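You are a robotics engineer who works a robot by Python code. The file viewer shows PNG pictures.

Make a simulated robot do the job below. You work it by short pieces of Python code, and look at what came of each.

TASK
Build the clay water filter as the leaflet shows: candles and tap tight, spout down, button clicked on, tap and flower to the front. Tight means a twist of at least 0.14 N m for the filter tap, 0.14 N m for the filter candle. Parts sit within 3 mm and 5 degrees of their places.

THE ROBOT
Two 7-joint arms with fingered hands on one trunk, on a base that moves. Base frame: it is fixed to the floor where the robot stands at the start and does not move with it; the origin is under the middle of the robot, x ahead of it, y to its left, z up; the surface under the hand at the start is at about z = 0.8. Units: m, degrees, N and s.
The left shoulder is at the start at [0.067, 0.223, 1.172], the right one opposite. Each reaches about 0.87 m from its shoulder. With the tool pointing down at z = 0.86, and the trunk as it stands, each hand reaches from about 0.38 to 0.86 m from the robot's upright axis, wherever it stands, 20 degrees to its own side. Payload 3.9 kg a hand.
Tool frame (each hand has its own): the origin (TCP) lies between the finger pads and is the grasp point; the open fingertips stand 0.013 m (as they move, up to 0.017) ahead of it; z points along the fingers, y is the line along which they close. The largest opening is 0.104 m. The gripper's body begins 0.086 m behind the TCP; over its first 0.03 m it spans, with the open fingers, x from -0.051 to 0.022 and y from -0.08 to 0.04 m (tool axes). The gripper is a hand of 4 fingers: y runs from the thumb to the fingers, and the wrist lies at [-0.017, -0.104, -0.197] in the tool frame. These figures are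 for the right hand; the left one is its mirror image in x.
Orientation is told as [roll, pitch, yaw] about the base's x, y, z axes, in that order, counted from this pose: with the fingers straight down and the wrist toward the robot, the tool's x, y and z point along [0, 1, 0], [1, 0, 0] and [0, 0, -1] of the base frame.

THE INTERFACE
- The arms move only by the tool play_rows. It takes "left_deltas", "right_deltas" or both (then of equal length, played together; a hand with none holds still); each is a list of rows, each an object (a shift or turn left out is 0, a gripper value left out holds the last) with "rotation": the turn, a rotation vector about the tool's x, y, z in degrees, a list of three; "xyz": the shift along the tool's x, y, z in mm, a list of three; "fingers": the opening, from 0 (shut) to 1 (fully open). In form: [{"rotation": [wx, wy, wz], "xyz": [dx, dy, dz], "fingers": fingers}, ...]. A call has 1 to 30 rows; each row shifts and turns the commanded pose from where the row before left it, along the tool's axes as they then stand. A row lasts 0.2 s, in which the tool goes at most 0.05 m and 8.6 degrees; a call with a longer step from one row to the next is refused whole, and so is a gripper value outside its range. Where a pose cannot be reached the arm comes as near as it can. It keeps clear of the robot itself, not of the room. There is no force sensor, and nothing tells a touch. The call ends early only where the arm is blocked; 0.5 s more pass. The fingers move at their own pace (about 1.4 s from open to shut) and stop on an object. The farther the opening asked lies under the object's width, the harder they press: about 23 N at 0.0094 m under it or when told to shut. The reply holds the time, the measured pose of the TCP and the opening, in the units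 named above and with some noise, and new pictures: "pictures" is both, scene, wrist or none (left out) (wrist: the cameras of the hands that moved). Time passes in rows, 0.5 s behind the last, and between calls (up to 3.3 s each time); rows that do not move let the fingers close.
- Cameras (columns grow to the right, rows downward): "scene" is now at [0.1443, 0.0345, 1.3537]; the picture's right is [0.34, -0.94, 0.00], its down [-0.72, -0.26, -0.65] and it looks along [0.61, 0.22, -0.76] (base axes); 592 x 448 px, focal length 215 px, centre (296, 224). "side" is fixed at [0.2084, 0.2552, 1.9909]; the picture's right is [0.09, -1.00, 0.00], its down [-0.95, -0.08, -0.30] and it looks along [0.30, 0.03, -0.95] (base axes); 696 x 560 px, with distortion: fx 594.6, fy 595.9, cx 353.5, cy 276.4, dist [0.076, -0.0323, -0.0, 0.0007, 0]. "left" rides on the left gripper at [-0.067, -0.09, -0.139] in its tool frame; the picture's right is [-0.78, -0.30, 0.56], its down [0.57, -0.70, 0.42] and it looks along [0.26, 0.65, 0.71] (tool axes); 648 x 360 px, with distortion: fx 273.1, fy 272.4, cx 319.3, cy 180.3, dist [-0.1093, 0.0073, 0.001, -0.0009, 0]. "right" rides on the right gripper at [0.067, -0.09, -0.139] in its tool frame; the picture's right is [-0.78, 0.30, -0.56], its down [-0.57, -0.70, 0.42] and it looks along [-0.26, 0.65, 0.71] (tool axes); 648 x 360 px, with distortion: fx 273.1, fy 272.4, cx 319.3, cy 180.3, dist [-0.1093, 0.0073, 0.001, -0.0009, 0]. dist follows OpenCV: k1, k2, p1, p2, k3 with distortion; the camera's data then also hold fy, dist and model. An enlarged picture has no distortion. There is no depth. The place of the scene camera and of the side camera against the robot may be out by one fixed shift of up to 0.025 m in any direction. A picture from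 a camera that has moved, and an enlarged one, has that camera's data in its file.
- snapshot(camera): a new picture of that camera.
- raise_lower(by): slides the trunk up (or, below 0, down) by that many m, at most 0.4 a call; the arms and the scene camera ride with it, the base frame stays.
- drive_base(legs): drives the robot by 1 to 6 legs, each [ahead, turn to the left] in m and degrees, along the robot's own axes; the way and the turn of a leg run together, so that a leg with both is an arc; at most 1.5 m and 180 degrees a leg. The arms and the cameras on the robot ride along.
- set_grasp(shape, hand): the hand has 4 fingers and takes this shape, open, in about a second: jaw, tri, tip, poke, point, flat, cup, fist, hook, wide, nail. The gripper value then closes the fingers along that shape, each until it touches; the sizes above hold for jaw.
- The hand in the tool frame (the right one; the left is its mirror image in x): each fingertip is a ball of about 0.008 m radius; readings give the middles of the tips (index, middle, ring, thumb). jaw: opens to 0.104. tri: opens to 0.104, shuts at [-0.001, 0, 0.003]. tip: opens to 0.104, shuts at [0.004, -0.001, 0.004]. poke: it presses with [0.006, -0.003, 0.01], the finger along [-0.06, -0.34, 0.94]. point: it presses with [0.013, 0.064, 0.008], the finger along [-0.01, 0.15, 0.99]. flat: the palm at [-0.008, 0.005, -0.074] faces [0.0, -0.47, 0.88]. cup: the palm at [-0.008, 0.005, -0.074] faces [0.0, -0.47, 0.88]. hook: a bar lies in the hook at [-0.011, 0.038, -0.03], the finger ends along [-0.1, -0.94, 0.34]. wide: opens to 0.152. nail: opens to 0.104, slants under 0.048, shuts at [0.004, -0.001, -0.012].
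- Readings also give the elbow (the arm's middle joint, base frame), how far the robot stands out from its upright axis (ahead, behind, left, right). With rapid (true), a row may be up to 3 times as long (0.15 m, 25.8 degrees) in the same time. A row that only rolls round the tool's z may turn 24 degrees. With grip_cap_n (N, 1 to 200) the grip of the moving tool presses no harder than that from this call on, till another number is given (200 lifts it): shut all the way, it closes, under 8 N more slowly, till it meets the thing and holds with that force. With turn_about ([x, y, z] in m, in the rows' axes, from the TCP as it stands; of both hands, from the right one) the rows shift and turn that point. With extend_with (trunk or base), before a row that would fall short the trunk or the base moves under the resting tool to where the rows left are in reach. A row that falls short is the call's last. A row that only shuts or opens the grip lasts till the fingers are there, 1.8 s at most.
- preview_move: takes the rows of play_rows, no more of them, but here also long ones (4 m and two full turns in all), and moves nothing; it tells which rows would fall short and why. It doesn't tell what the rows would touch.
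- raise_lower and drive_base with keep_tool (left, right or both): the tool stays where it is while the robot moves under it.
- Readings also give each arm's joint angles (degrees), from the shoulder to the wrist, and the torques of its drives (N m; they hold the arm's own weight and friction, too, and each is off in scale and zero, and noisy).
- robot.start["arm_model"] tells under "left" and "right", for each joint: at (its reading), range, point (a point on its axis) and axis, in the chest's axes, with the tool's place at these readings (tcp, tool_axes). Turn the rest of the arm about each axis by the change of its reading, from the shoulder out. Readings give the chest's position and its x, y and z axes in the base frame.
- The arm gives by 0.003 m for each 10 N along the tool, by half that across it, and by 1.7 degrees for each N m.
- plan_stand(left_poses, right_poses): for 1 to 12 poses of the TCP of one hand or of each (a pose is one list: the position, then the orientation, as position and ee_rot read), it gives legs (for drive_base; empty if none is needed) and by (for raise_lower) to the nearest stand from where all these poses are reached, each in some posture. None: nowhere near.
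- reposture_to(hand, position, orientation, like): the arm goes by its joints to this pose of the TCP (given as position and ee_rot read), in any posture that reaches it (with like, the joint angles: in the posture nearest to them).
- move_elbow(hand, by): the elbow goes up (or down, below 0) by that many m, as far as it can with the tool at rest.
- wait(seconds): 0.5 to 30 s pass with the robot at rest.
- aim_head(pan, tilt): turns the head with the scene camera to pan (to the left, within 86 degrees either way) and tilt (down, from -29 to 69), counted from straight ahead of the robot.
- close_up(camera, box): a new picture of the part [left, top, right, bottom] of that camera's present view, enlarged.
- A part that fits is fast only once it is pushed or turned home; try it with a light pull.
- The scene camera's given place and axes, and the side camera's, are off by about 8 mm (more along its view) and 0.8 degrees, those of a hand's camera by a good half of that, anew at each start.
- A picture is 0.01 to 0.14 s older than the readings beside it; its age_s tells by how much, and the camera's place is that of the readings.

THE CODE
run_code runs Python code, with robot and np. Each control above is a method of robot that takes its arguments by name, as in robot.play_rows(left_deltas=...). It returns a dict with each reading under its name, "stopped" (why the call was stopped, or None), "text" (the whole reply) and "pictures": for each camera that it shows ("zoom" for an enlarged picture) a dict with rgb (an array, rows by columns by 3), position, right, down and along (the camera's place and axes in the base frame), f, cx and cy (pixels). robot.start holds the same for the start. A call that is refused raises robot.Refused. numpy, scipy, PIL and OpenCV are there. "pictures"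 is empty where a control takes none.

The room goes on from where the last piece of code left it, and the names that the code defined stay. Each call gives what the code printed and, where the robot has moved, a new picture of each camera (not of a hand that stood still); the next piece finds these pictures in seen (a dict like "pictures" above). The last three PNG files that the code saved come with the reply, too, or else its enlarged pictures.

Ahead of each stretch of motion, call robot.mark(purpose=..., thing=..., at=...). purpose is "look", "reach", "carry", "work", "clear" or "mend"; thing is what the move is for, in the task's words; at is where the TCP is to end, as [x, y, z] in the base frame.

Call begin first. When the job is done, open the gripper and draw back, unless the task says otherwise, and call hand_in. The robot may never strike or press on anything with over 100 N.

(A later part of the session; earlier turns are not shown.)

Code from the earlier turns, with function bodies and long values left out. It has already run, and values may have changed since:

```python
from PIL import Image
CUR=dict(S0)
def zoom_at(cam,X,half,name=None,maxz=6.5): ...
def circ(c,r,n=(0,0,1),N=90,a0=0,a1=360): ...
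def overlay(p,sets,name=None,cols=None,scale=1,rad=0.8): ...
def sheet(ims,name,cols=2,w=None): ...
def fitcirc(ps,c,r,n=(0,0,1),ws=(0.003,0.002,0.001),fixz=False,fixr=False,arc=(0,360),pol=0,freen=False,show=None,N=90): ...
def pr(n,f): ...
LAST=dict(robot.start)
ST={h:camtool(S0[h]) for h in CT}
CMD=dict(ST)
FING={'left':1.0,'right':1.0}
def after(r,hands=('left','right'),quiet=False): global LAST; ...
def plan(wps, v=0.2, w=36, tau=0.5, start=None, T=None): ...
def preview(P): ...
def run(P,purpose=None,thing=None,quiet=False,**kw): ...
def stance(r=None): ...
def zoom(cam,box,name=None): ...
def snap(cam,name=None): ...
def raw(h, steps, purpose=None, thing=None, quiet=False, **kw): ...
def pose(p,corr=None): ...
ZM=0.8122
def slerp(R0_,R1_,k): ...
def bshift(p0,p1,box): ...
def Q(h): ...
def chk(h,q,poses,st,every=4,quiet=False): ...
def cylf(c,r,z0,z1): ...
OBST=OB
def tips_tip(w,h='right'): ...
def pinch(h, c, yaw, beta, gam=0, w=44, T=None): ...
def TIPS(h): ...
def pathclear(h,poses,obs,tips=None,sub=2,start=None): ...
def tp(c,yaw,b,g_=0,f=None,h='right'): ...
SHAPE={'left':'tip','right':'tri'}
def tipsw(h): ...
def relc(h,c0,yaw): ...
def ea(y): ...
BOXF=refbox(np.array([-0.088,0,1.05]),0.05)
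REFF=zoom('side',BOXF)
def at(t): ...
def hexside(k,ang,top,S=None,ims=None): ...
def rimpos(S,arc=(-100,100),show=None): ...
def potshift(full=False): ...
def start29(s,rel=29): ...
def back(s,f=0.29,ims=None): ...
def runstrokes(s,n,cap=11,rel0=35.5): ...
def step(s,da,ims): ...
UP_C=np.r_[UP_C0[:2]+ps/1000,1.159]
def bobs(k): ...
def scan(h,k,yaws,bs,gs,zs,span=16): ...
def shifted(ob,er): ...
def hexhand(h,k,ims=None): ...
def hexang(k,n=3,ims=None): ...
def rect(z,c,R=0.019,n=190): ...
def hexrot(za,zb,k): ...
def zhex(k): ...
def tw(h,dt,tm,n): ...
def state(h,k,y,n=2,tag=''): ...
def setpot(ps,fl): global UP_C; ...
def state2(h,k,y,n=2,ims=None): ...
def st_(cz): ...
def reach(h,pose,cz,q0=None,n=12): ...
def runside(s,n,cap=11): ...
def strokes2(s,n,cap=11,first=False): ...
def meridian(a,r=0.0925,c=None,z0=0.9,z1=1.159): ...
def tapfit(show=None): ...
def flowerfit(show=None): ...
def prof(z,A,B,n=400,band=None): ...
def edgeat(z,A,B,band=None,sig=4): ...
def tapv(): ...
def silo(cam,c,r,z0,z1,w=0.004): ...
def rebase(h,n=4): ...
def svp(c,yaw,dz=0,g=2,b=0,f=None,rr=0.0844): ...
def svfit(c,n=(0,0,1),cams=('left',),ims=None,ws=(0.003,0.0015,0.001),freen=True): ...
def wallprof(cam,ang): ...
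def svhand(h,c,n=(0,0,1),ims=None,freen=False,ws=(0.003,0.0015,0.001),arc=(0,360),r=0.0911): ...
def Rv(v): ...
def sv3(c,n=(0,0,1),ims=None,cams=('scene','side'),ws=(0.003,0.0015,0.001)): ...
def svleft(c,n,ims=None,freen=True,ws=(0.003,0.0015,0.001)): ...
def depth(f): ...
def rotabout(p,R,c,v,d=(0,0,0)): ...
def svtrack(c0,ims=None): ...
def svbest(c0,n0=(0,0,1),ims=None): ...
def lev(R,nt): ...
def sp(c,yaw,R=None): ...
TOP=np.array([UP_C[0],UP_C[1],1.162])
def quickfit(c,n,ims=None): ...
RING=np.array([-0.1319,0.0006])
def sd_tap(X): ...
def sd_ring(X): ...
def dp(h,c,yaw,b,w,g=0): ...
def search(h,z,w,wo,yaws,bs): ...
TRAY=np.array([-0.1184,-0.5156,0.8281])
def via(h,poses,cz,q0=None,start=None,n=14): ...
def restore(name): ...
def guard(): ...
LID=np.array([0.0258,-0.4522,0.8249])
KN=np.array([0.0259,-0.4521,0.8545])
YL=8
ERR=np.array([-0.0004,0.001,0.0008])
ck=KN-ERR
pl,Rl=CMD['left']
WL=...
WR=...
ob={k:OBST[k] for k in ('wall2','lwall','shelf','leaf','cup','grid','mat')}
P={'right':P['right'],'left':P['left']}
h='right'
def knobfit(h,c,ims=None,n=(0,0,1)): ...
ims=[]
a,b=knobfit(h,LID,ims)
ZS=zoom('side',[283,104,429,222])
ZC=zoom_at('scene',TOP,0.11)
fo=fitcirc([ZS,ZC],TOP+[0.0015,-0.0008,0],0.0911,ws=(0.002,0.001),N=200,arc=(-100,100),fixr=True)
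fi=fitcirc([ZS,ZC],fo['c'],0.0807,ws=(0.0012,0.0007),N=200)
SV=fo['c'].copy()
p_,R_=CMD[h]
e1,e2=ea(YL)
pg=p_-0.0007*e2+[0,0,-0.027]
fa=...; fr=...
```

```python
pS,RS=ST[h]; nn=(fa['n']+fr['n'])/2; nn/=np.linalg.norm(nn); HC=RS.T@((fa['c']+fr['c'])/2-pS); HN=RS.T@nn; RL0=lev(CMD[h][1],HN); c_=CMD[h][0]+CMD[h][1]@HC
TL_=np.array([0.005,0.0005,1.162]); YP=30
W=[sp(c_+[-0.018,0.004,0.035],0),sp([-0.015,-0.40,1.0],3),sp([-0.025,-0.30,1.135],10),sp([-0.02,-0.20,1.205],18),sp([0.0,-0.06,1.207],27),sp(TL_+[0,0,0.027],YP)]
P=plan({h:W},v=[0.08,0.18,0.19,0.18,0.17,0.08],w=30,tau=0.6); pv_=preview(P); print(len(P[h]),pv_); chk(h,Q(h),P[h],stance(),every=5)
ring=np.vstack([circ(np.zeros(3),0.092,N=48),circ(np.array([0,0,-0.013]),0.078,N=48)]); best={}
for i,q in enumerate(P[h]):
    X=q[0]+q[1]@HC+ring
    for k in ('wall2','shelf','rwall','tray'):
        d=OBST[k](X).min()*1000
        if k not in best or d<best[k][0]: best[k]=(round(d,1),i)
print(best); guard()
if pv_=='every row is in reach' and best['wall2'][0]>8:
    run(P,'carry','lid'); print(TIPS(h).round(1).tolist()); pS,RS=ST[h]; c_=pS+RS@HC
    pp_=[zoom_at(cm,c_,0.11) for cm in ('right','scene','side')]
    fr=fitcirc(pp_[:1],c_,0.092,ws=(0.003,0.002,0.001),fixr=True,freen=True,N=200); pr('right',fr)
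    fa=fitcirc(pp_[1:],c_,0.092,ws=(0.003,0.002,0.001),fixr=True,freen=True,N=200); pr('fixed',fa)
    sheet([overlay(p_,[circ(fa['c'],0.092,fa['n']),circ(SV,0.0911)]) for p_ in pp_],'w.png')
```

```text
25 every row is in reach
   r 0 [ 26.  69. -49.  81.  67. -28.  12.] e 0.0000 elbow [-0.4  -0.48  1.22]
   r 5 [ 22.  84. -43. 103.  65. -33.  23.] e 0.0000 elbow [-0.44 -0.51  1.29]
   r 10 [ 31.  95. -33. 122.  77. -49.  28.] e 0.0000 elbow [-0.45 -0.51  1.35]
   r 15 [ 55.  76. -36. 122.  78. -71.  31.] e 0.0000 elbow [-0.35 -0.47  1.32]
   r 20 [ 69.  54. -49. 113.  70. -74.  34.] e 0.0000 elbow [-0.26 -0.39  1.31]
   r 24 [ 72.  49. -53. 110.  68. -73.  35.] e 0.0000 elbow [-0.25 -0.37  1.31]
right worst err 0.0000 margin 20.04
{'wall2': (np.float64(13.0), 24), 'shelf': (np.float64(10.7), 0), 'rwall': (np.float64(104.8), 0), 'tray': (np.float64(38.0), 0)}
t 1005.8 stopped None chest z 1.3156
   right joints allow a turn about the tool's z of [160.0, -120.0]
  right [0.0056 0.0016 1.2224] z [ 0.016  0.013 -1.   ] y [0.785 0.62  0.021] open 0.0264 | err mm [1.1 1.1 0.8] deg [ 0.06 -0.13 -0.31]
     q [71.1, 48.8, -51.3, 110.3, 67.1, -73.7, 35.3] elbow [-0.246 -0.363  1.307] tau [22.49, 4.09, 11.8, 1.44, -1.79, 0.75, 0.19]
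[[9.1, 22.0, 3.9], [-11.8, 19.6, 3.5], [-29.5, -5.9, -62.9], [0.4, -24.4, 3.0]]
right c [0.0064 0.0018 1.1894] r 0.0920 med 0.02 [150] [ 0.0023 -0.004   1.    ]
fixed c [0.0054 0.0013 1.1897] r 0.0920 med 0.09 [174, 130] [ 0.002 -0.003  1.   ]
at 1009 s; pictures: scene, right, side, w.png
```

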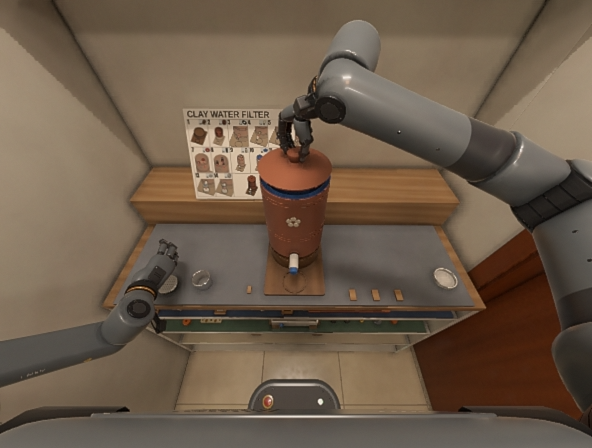

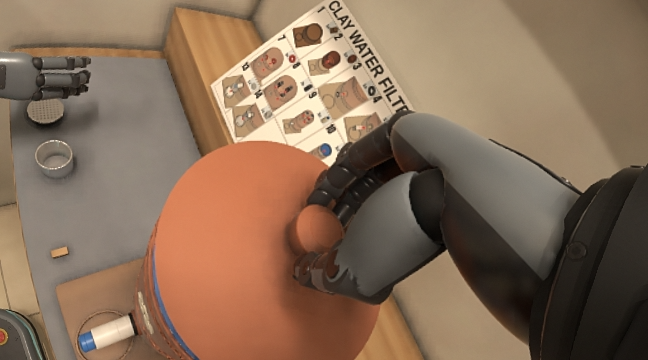

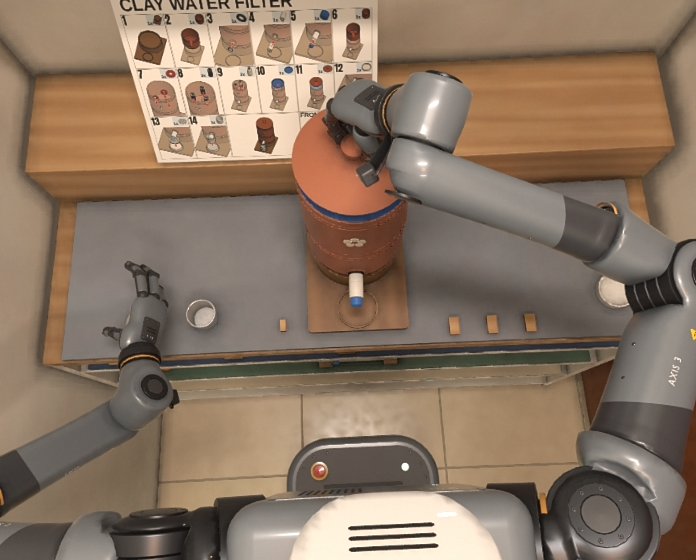

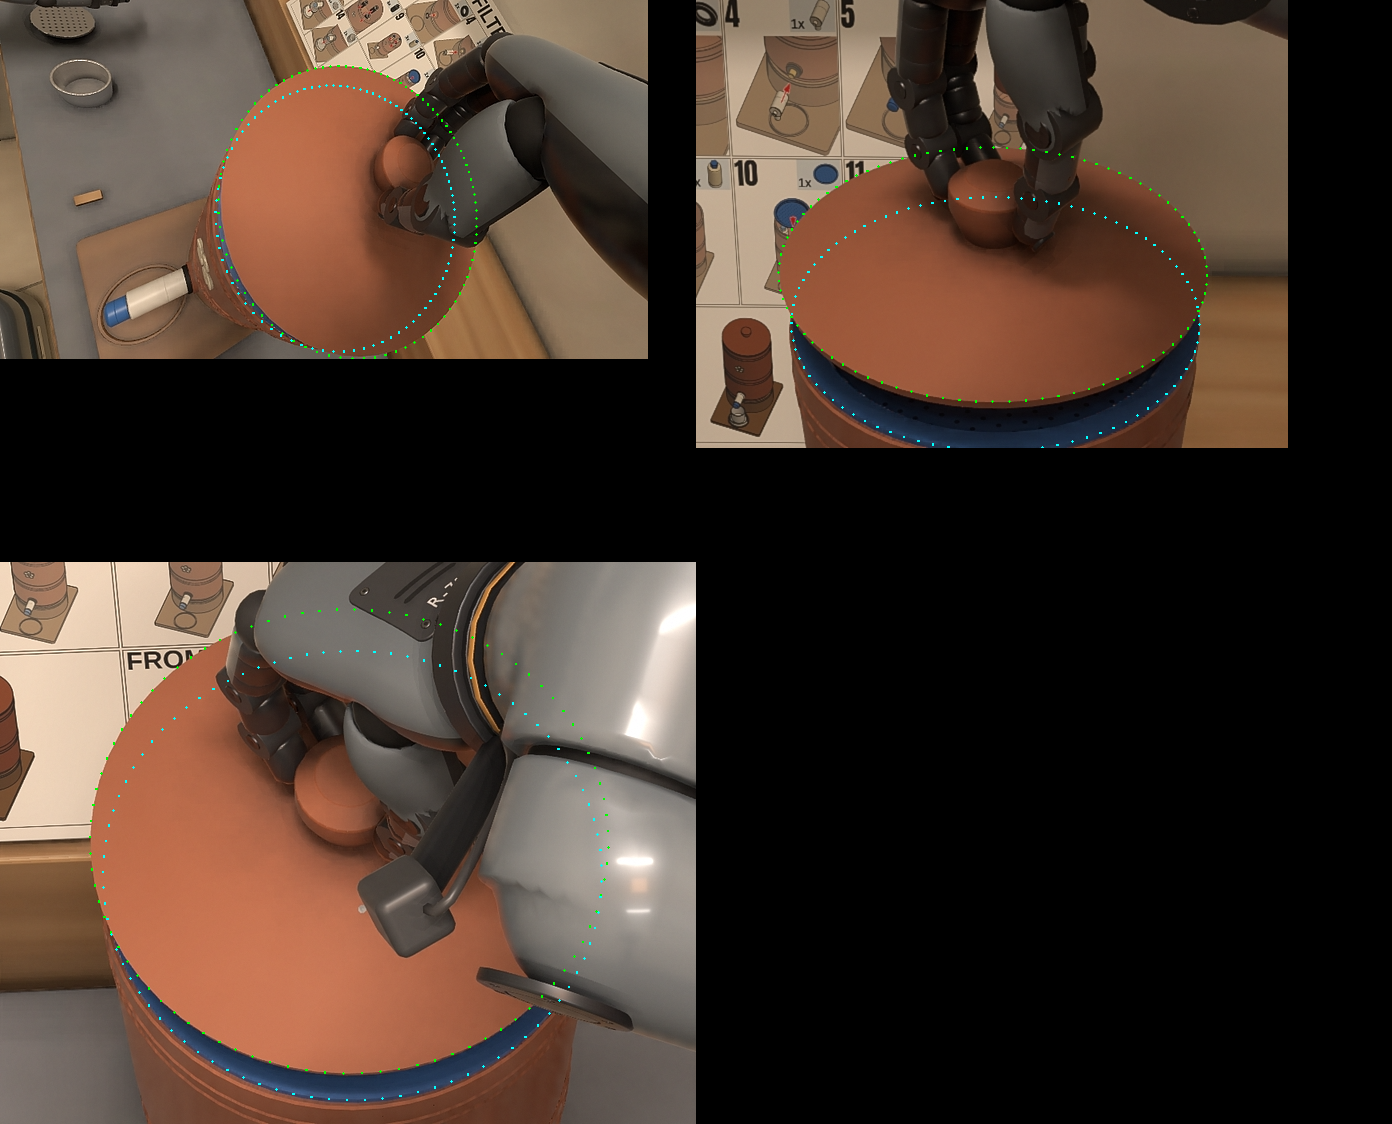

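```python
T0=np.array(LAST['right_joint torques']); p_,R_=CMD[h]; p1=p_+[-0.0003,-0.0008,0]
r=raw(h,[(p1+[0,0,-z],R_,None) for z in (0.003,0.008,0.013,0.017,0.0205,0.023,0.0245)],'carry','lid',quiet=True)
print(TIPS(h).round(1).tolist(),(ST[h][0]-CMD[h][0])*1000,np.array(LAST['right_joint torques'])-T0,tw(h,np.array(LAST['right_joint torques'])-T0,np.zeros(3),1))
pS,RS=ST[h]; c_=pS+RS@HC; pp_=[zoom_at(cm,c_-[0,0,0.005],0.11) for cm in ('scene','side')]
fa=fitcirc(pp_,c_,0.092,ws=(0.002,0.001),fixr=True,freen=True,N=200); pr('fixed',fa); print(c_)
sheet([overlay(p_,[circ(fa['c'],0.092,fa['n'],N=40)]) for p_ in pp_],'w.png')
```

```text
[[9.1, 22.0, 3.9], [-11.8, 19.6, 3.5], [-29.5, -5.9, -62.9], [0.2, -23.3, 3.3]] [-0.5934 -0.1068  1.461 ] [-3.95 -0.75 -1.67  0.51  0.43 -0.04 -0.06] ([1.2, 1.8, -5.3], 0.074, 0.119)
fixed c [ 0.0051 -0.0006  1.1672] r 0.0920 med 0.07 [173, 125] [0.0027 0.0001 1.    ]
[ 0.0042 -0.0004  1.166 ]
at 1015 s; pictures: scene, right, side, w.png
```

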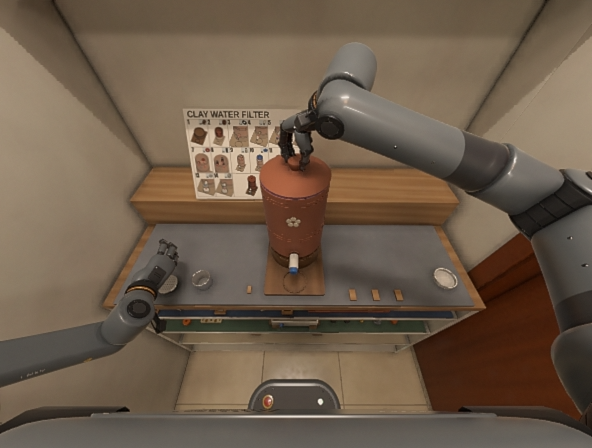

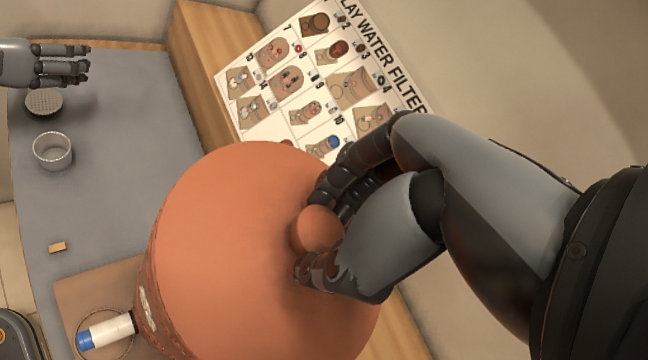

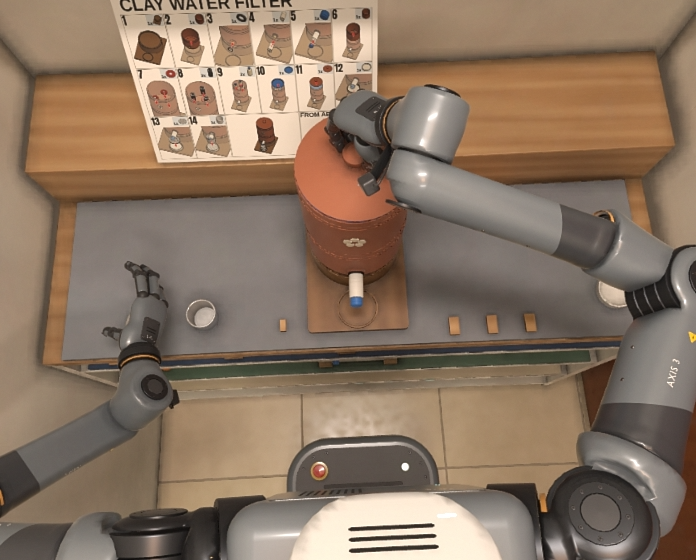

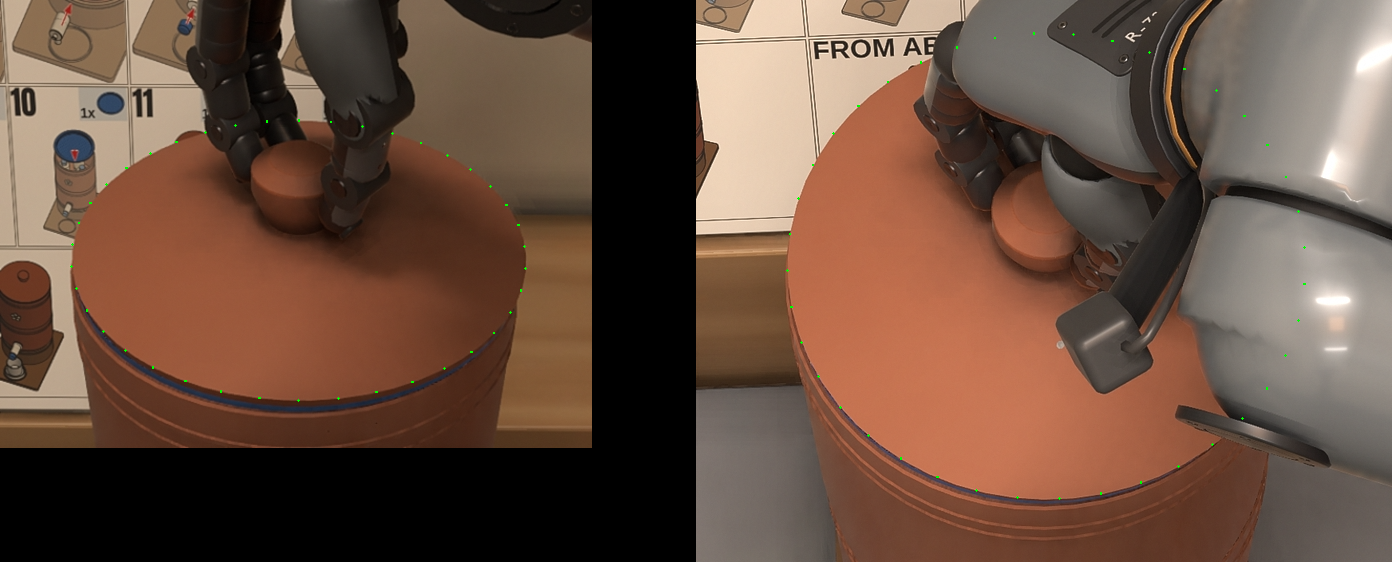

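```python
p_,R_=CMD[h]; pr1=p_+[-0.0005,0.0011,0.0004]
pre=[(pr1,R_,None),(pr1,R_,0.54)]
YT=40; BT=63
sv=(CMD[h],FING[h]); CMD[h]=(pr1,R_); FING[h]=0.54
W=[(pr1+[0,0,0.03],R_),(pr1+[-0.005,-0.07,0.045],slerp(R_,dp(h,p_,30,10,72)[1],0.6)),dp(h,[-0.02,-0.27,1.17],24,20,72),dp(h,[-0.06,-0.41,1.04],26,42,72),dp(h,[-0.105,-0.50,0.925],YT,BT-3,72)]
PA=plan({h:W},v=[0.1,0.2,0.24,0.23,0.17],w=40); CMD[h],FING[h]=sv
P={h:[(pr1,R_,0.0),(pr1,R_,0.54),(pr1,R_,0.54)]+PA[h]}
OBST['wall2']=cylf(UP_C[:2],0.094,0.887,1.175); OBST['knob2']=cylf(np.array([0.005,0.0]),0.0185,1.17,1.209)
print(len(P[h]),preview(P),pathclear(h,P[h][2:],{k:OBST[k] for k in ('wall2','knob2','rwall','shelf','tray','mat')},start=(pr1,R_))); q_=chk(h,Q(h),P[h],stance(),every=3)
print(via(h,[dp(h,TRAY-[0,0,0.005],YT,BT,72),dp(h,TRAY+[0,0.1,0.04],YT+5,BT,72),dp(h,np.r_[RING,0.836],70,BT,72)],1.316,q0=q_,start=P[h][-1][:2])); guard()
sheet([Image.fromarray(zoom_at(c_,TRAY,0.045,maxz=8)['rgb']) for c_ in ('scene','left')],'w.png')
```

```text
22 every row is in reach (5.4, 'knob2', 'itip', 3)
   r 0 [ 69.  48. -53. 110.  65. -72.  36.] e 0.0000 elbow [-0.25 -0.37  1.29]
   r 3 [ 70.  49. -53. 110.  65. -72.  36.] e 0.0000 elbow [-0.25 -0.37  1.3 ]
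   r 6 [ 71.  56. -51. 116.  66. -77.  40.] e 0.0000 elbow [-0.26 -0.4   1.32]
   r 9 [ 60.  76. -50. 127.  58. -74.  41.] e 0.0000 elbow [-0.34 -0.47  1.33]
   r 12 [ 44.  94. -52. 133.  41. -60.  44.] e 0.0000 elbow [-0.43 -0.5   1.35]
   r 15 [ 24. 101. -59. 128.   2. -48.  59.] e 0.0000 elbow [-0.47 -0.51  1.36]
   r 18 [ 10.  98. -62. 112. -42. -41.  82.] e 0.0000 elbow [-0.49 -0.52  1.33]
   r 21 [  5.  92. -63.  99. -65. -42.  96.] e 0.0000 elbow [-0.49 -0.52  1.3 ]
right worst err 0.0000 margin 10.47
['[6, 74, -67, 77, -79, -46, 103] e0.000 m46 j6max-43 [-0.49 -0.5   1.21]', '[3, 77, -64, 96, -71, -49, 85] e0.000 m48 j6max-46 [-0.49 -0.5   1.23]', '[13, 30, -77, 88, -70, -49, 45] e0.000 m43 j6max-49 [-0.44 -0.34  1.06]']
at 1019 s; pictures: scene, side, w.png
```

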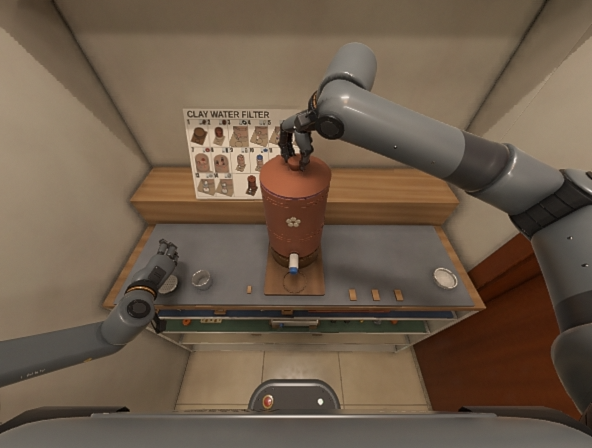

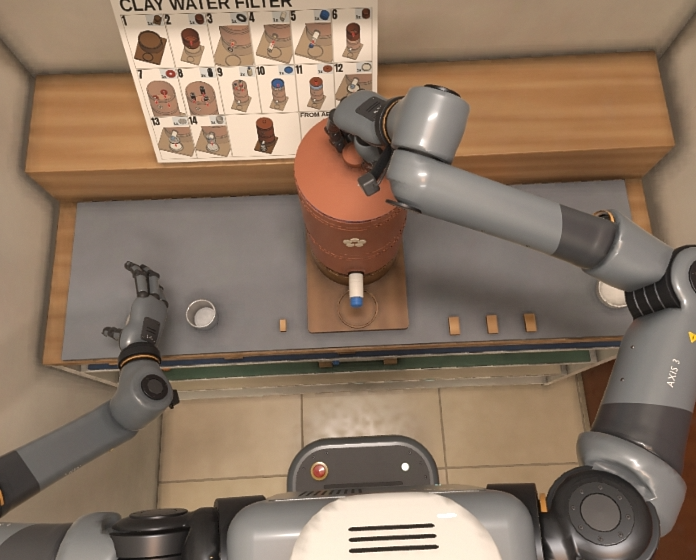

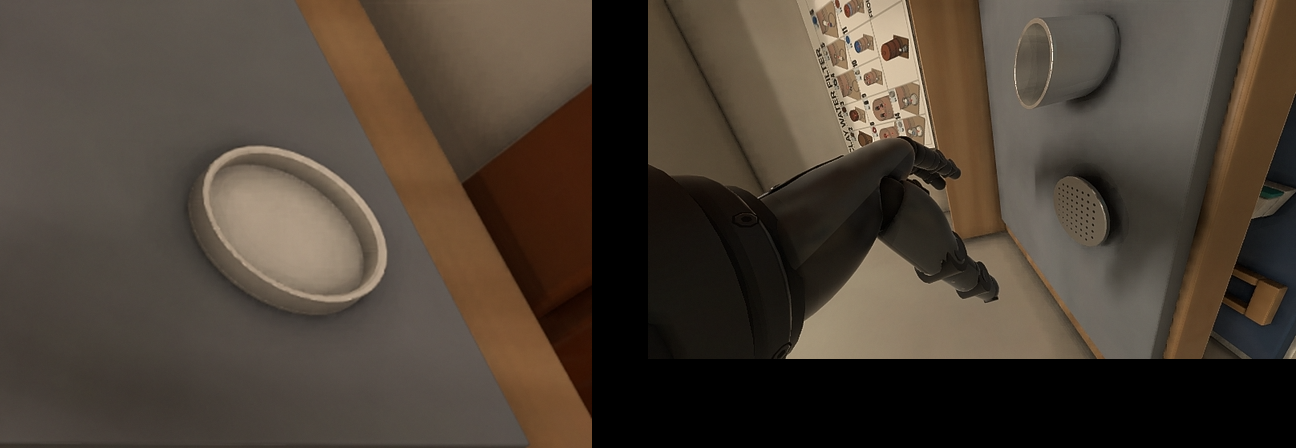

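```python
sv=(CMD[h],FING[h]); CMD[h]=(pr1,R_); FING[h]=0.54
W[0]=(pr1+[0,0,0.038],R_); W[1]=(W[1][0]+[0,0,0.004],W[1][1]); PA=plan({h:W},v=[0.1,0.2,0.24,0.23,0.17],w=40); CMD[h],FING[h]=sv
P={h:[(pr1,R_,0.0),(pr1,R_,0.54),(pr1,R_,0.54)]+PA[h]}; c=pathclear(h,P[h][2:],{k:OBST[k] for k in ('wall2','knob2','rwall','shelf','tray','mat')},start=(pr1,R_)); pv_=preview(P); print(c,pv_)
if c[0]>5 and pv_=='every row is in reach':
    run({h:P[h][:2]},'clear','lid',quiet=True); run({h:P[h][2:]},'reach','drip tray',quiet=True)
    r=robot.set_grasp(shape='tip',hand='right'); SHAPE['right']='tip'; FING['right']=1.0; after(r,['right'])
    CUR['side']=snap('side'); pp_=[zoom_at(cm,TL_,0.11) for cm in ('scene','side')]
    fa=fitcirc(pp_,fa['c'],0.092,ws=(0.002,0.001),fixr=True,freen=True,N=200); pr('lid',fa); F_=zoom('side',BOXF); print(bshift(REFF,F_,(270,210,425,280)),bshift(REFF,F_,(285,400,405,500)))
    pt=[zoom_at(cm,TRAY,0.045,maxz=8) for cm in ('right','scene','side')]; print(TIPS(h).round(1).tolist())
    sheet([Image.fromarray(pp_[0]['rgb'])]+[overlay(p_,[circ(TRAY,0.036,N=40)]) for p_ in pt],'w.png')
```

```text
(9.6, 'knob2', 'itip', 3) every row is in reach
t 1032.8 stopped None chest z 1.3172
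  right [-0.1063 -0.4999  0.9285] z [ 0.564 -0.656 -0.501] y [0.796 0.594 0.117] open 0.0901 | err mm [-0.7  0.5 -2.2] deg [ 0.07  0.07 -0.51]
     q [2.0, 91.7, -59.5, 98.8, -65.1, -41.8, 95.2] elbow [-0.495 -0.512  1.301] tau [7.4, 11.39, 6.21, 0.98, -0.02, -1.21, 0.07]
lid c [ 0.0049 -0.0005  1.1672] r 0.0920 med 0.06 [197, 197] [0.0026 0.     1.    ]
(np.float64(-13.3), np.float64(0.0), 0.93) (np.float64(-3.5), np.float64(2.5), 0.99)
[[12.4, 57.0, 3.0], [-11.1, -3.1, -42.3], [-29.9, -6.3, -53.5], [0.6, -60.5, 0.6]]
at 1039 s; pictures: scene, right, side, w.png
```

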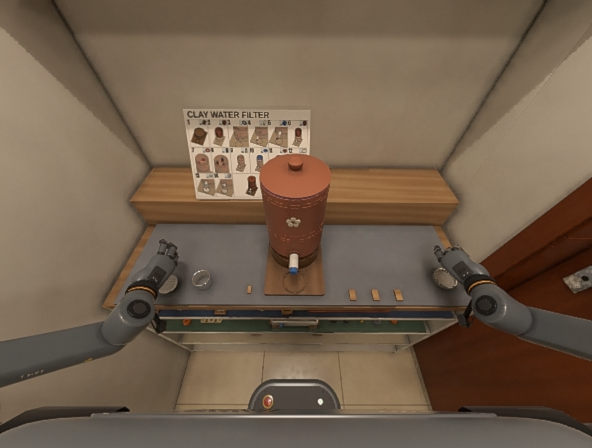

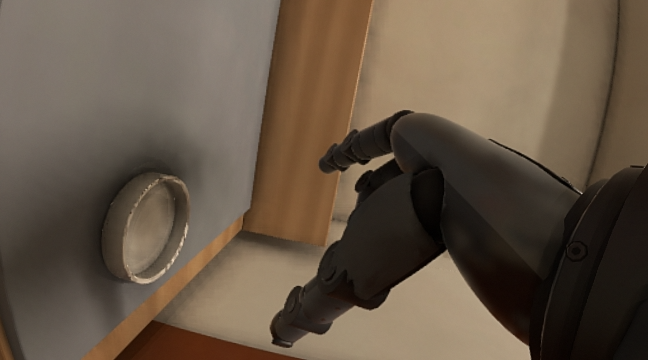

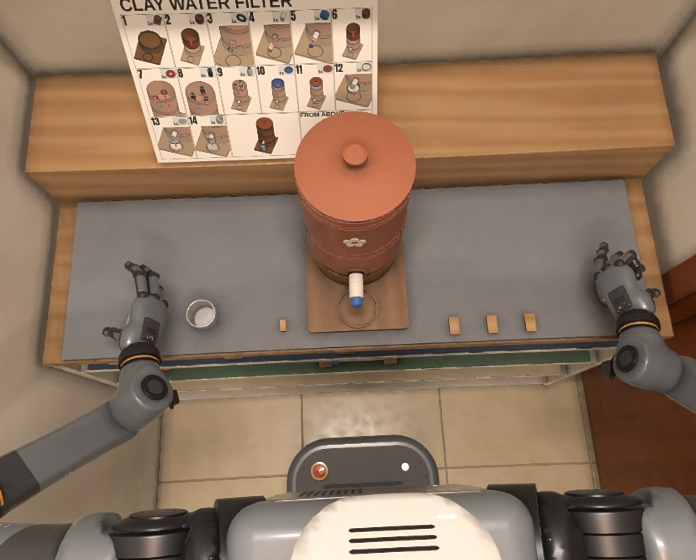

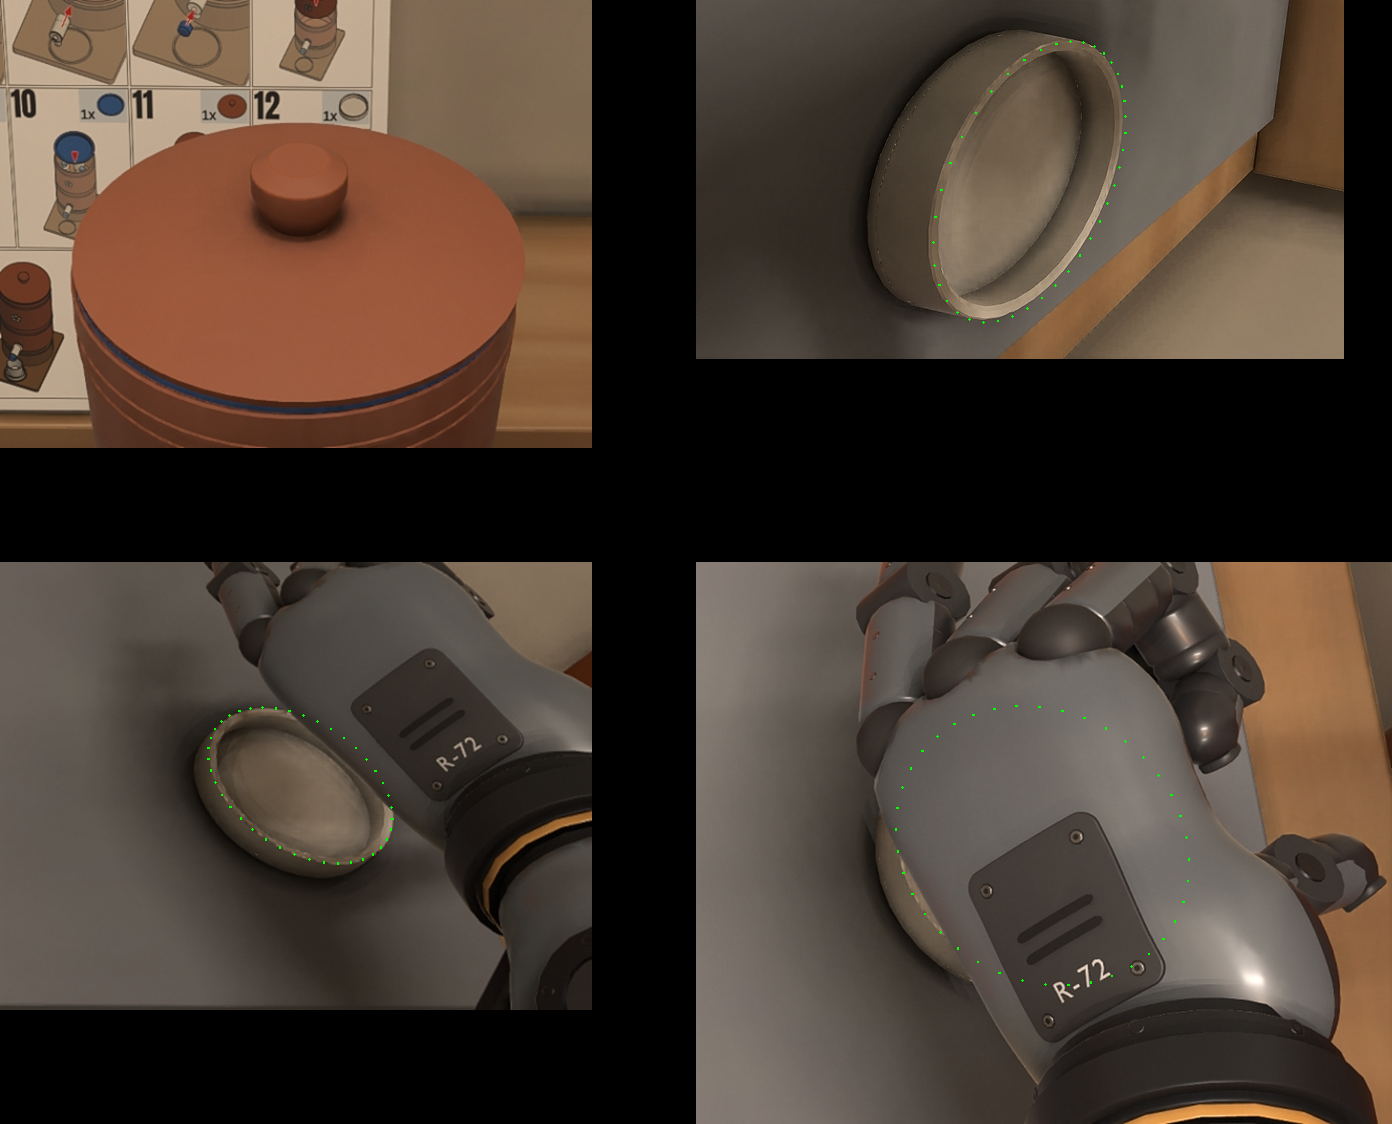

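```python
fo=fitcirc(pt[:2],TRAY,0.036,ws=(0.002,0.001,0.0006),N=120); pr('outer',fo)
fi=fitcirc(pt[:2],fo['c'],0.033,ws=(0.0012,0.0006),N=120); pr('inner',fi)
t_=pose(pt[0])[1]; az=np.degrees(np.arctan2(*(t_[:2]-fo['c'][:2])[::-1])); print(az)
ff=fitcirc(pt[:1],fo['c']-[0,0,0.013],fi['r'],ws=(0.003,0.001),N=80,fixr=True,arc=(az+120,az+240)); pr('floor',ff)
fb_=fitcirc(pt[:1],fo['c']-[0,0,0.015],fo['r'],ws=(0.002,0.001),N=80,fixr=True,arc=(az-70,az+70)); pr('bottom',fb_)
ZR_=[zoom_at(cm,np.r_[RING,0.83],0.05,maxz=8) for cm in ('scene','side')]
ro=fitcirc(ZR_,np.r_[RING,0.8299],0.0406,ws=(0.0012,0.0006),N=120); pr('ring outer',ro); ri=fitcirc(ZR_,ro['c'],0.0378,ws=(0.001,0.0006),N=120); pr('ring inner',ri)
sheet([overlay(p_,[circ(fo['c'],fo['r'],N=60),circ(fi['c'],fi['r'],N=60),circ(ff['c'],ff['r'],N=60),circ(fb_['c'],fb_['r'],N=60)]) for p_ in pt[:2]]+[overlay(p_,[circ(ro['c'],ro['r'],N=60),circ(ri['c'],ri['r'],N=60)]) for p_ in ZR_],'w.png')
```

```text
outer c [-0.1184 -0.5151  0.8269] r 0.0359 med 0.09 [111, 59] 
inner c [-0.1189 -0.5149  0.8266] r 0.0327 med 0.08 [118, 57] 
150.92276216397383
floor c [-0.1196 -0.5145  0.8161] r 0.0327 med 0.05 [69] 
bottom c [-0.1181 -0.5153  0.8128] r 0.0359 med 0.05 [80] 
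ring outer c [-0.1319  0.001   0.8292] r 0.0406 med 0.10 [113, 106] 
ring inner c [-0.1315  0.0011  0.8286] r 0.0381 med 0.05 [73, 105]
at 1041 s; pictures: w.png
```

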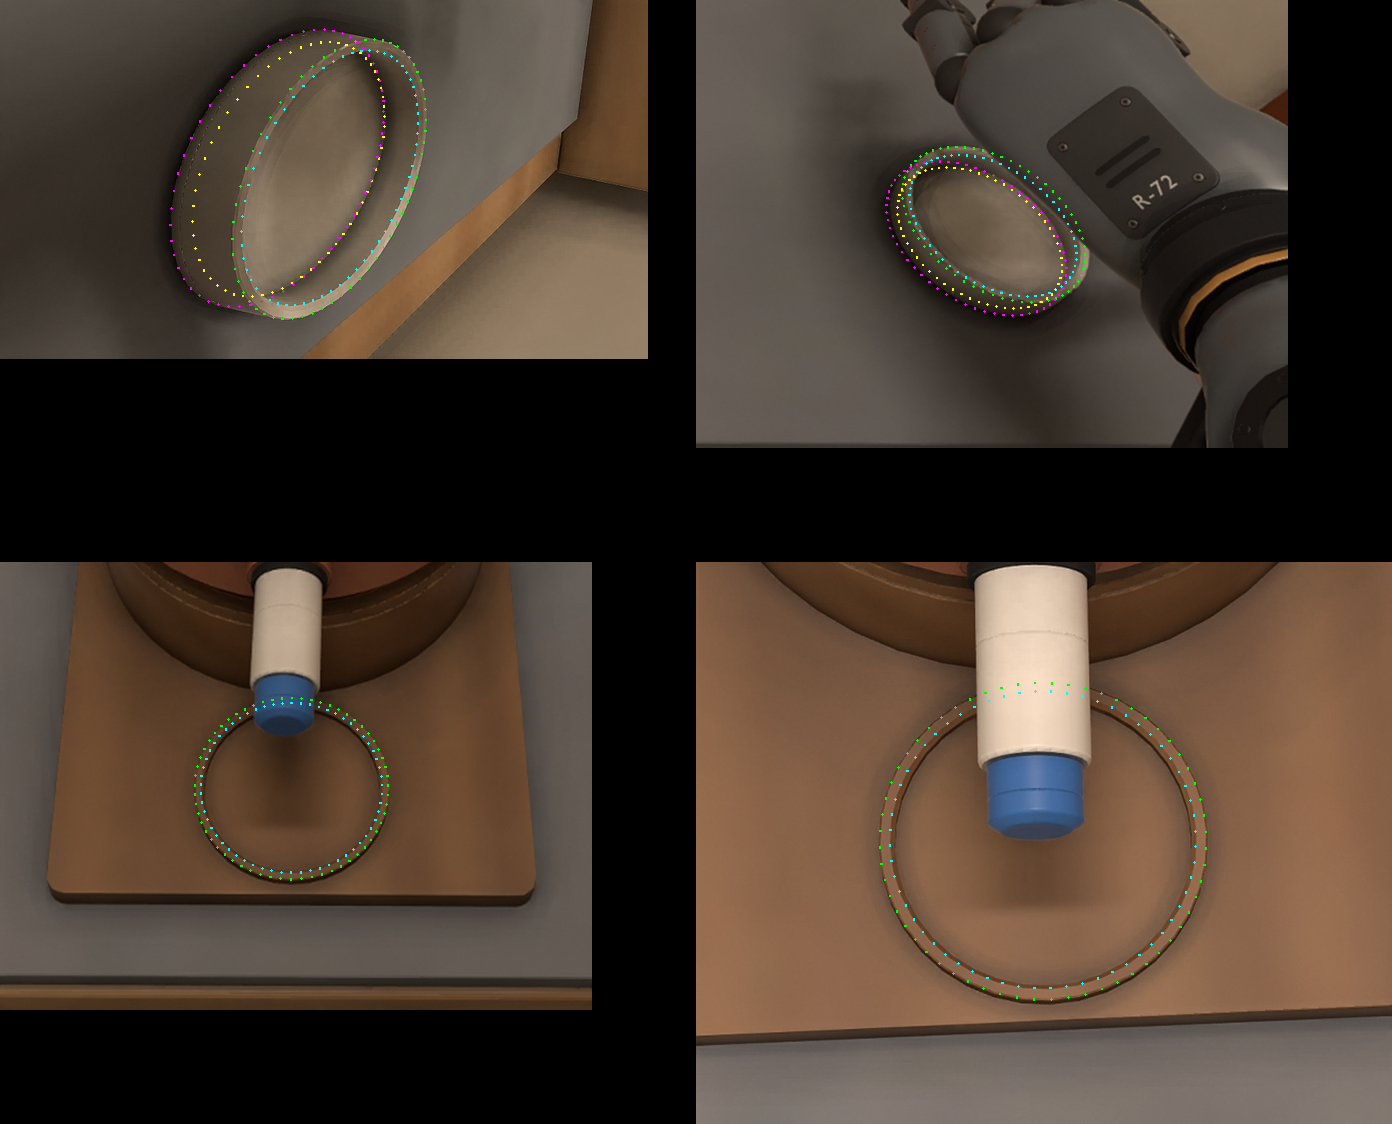

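```python
TRAY=np.array([-0.1184,-0.5152,0.8271]); ERR=np.array([-0.0008,0.0005,-0.002]); ct_=TRAY-ERR
def dq(h,c,yaw,b,w,T=None):
    T=tips_tip(w,h)+[0,-1.6,0] if T is None else T
    return pinch(h,c,yaw,b,0,T=T)
OBST['tray']=cylf(TRAY[:2],0.036,ZM,0.8271)
W=[dq(h,ct_+[0.004,0.005,0.05],YT,BT-1,72),dq(h,ct_+[0,0,0.012],YT,BT,72)]
P=plan({h:W},v=[0.12,0.08]); P={h:[(q[0],q[1],0.85) for q in P[h]]}; ob=shifted({k:OBST[k] for k in ('mat','tray','rwall')},ERR)
c=pathclear(h,P[h]+[(*dq(h,ct_+[0,0,-0.0045],YT,BT,72),0.85)],ob); pv_=preview(P); print(len(P[h]),c,pv_)
def trayfit(h,c,n=(0,0,1),ims=None,r=0.036,ri=0.0328,freen=False,cams=None,ws=(0.003,0.0015,0.0007)):
    ps_=[zoom_at(cm,c,0.045,maxz=8) for cm in (cams or [h])]; a=fitcirc(ps_,c,r,n=n,ws=ws,fixr=True,freen=freen,N=150)
    if ims is not None: ims+=[overlay(p_,[circ(a['c'],r,a['n'],N=60),circ(a['c'],ri,a['n'],N=60)]) for p_ in ps_]
    return a
if c[0]>1.5 and pv_=='every row is in reach':
    run(P,'reach','drip tray'); print(TIPS(h).round(1).tolist()); ims=[]; a=trayfit(h,TRAY,ims=ims); pr('hand',a); relc(h,a['c'],YT); relc(h,TRAY,YT)
    ims.append(Image.fromarray(zoom_at('scene',TRAY,0.07)['rgb'])); sheet(ims,'w.png')
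```

```text
7 (1.3, 'mat', 'ttip', 7) every row is in reach
at 1044 s; pictures: scene, side
```

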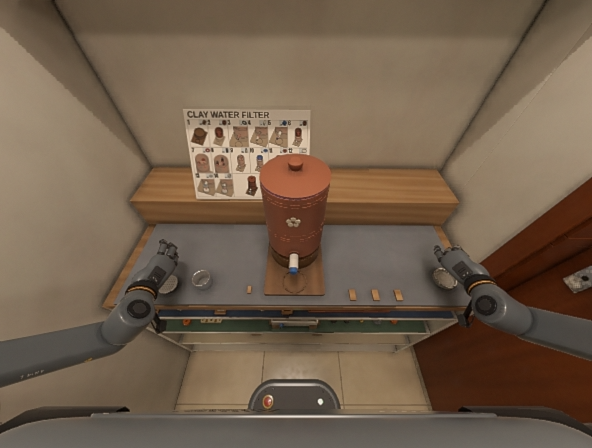

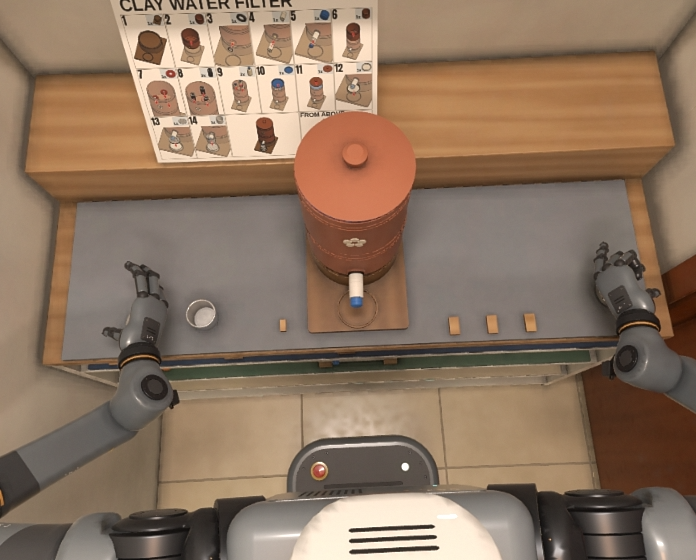

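```python
run(P,'reach','drip tray'); print(TIPS(h).round(1).tolist()); ims=[]; a=trayfit(h,TRAY,ims=ims); pr('hand',a); relc(h,a['c'],YT); relc(h,TRAY,YT)
ims.append(Image.fromarray(zoom_at('scene',TRAY,0.07)['rgb'])); ims.append(Image.fromarray(snap(h)['rgb'])); sheet(ims,'w.png')
```

```text
t 1046.4 stopped None chest z 1.3172
   right joints allow a turn about the tool's z of [130.0, -270.0]
  right [-0.117  -0.5149  0.8453] z [ 0.584 -0.669 -0.46 ] y [0.787 0.606 0.118] open 0.0907 | err mm [ 0.1 -0.  -1.7] deg [0.26 0.33 0.02]
     q [2.8, 76.7, -62.5, 80.5, -78.5, -44.5, 101.8] elbow [-0.496 -0.501  1.225] tau [7.75, 12.14, 5.87, 1.2, 0.21, -1.22, -0.01]
[[11.4, 50.7, 4.6], [-11.3, -4.4, -45.1], [-29.9, -6.3, -53.5], [0.2, -53.2, 3.4]]
hand c [-0.1176 -0.516   0.8278] r 0.0360 med 0.11 [143] 
    i along 53.0 across -0.6 up 11.4  radial 53.0
    m along -5.4 across 35.4 up 47.7  radial 35.8
    r along -9.7 across 34.4 up 67.7  radial 35.8
    t along -51.5 across -0.3 up 9.5  radial 51.5
    i along 53.1 across -1.6 up 12.0  radial 53.1
    m along -5.3 across 34.4 up 48.4  radial 34.8
    r along -9.6 across 33.4 up 68.4  radial 34.7
    t along -51.4 across -1.4 up 10.2  radial 51.5
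at 1050 s; pictures: scene, right, side, w.png
```

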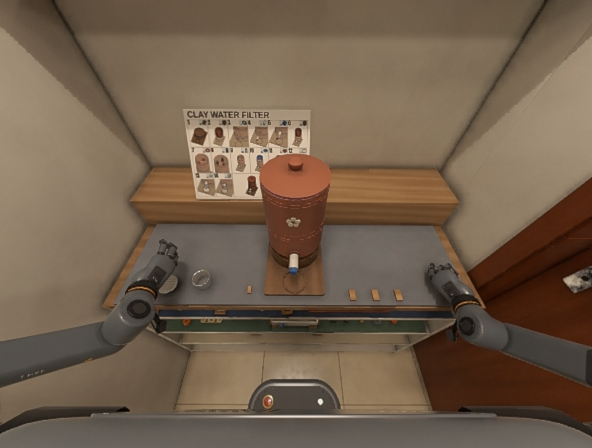

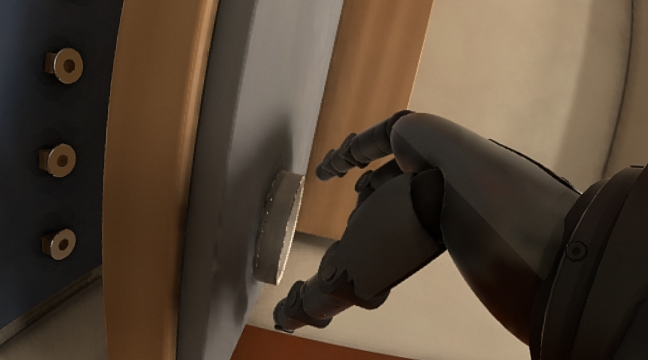

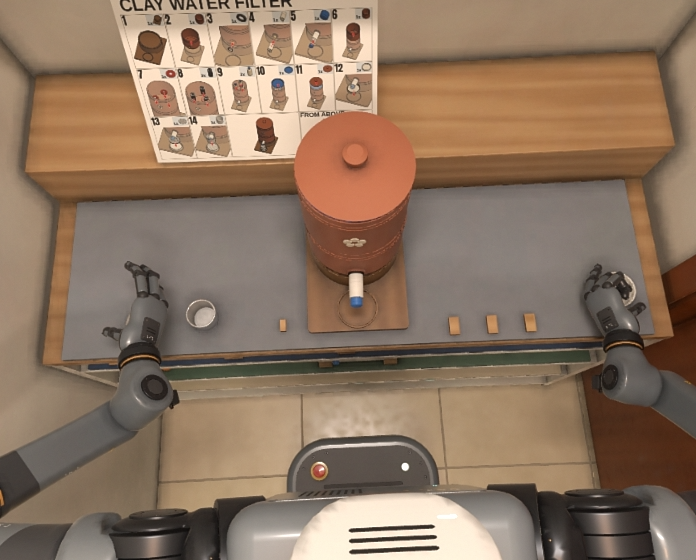

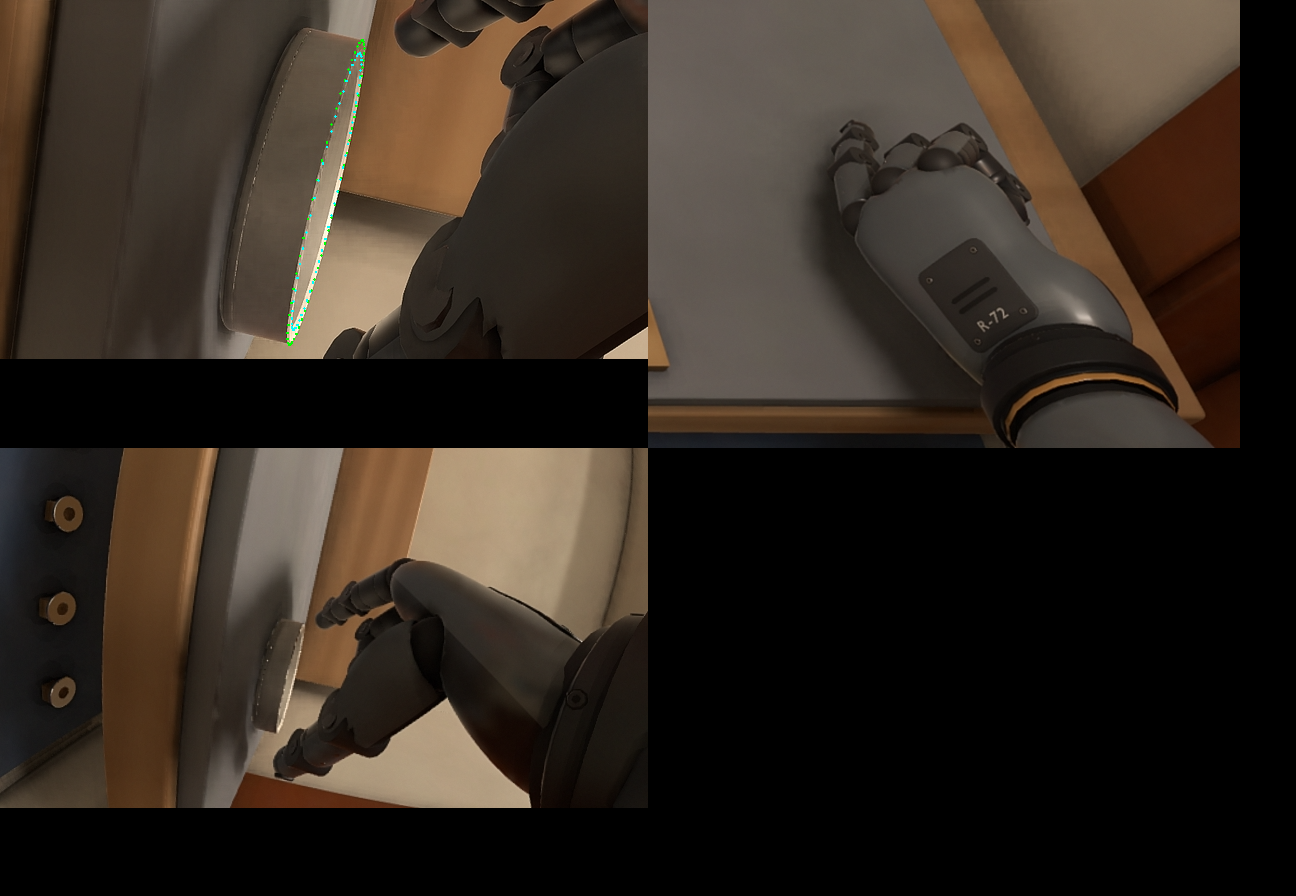

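```python
p_,R_=CMD[h]; e1,e2=ea(YT); pg=p_-0.0006*e1+0.0007*e2+[0,0,-0.0152]
r=raw(h,[(pg+[0,0,z],R_,None) for z in (0.011,0.005,0.001,0)]+[(None,None,0.0),(None,None,None)],'reach','drip tray',quiet=True,grip_cap_n=14)
ims=[]; a=trayfit(h,a['c'],ims=ims); pr('closed',a); relc(h,a['c'],YT); print(TIPS(h).round(1).tolist(),LAST['right_opening'])
X=(tipsw(h)-a['c'])*1000
if LAST['right_opening']>0.06 and max(X[0,2],X[3,2])<-2:
    r=raw(h,[(pg+[0,0,z],R_,None) for z in (0.002,0.008,0.016,0.022,0.025)],'carry','drip tray',quiet=True)
    a=trayfit(h,a['c']+[0,0,0.0245],ims=ims,freen=True,ws=(0.004,0.002,0.001,0.0007)); pr('lifted',a); relc(h,a['c'],YT); print(TIPS(h).round(1).tolist(),LAST['right_opening'])
    ims.append(Image.fromarray(snap(h)['rgb']))
sheet(ims,'w.png')
```

```text
closed c [-0.1534 -0.4888  0.8274] r 0.0360 med 0.10 [59] 
    i along 53.6 across -43.4 up -3.9  radial 69.0
    m along 5.2 across 0.0 up 36.4  radial 5.2
    r along -1.5 across -1.3 up 57.0  radial 2.0
    t along -28.6 across -44.4 up -2.2  radial 52.8
[[10.8, 42.2, 4.8], [-10.9, -2.9, -53.1], [-30.5, -7.0, -61.5], [-1.6, -39.1, 3.6]] 0.0697
lifted c [-0.2511 -0.4582  0.8518] r 0.0360 med 0.00 [13] [-0.0003  0.0002  1.    ]
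    i along 107.8 across -129.8 up -2.1  radial 168.7
    m along 58.5 across -83.0 up 40.1  radial 101.6
    r along 55.8 across -85.8 up 59.8  radial 102.3
    t along 25.5 across -129.6 up -2.3  radial 132.1
[[10.8, 42.2, 4.8], [-11.1, -3.6, -57.0], [-30.0, -3.9, -63.6], [0.7, -39.5, 3.3]] 0.0697
at 1061 s; pictures: scene, right, side, w.png
```

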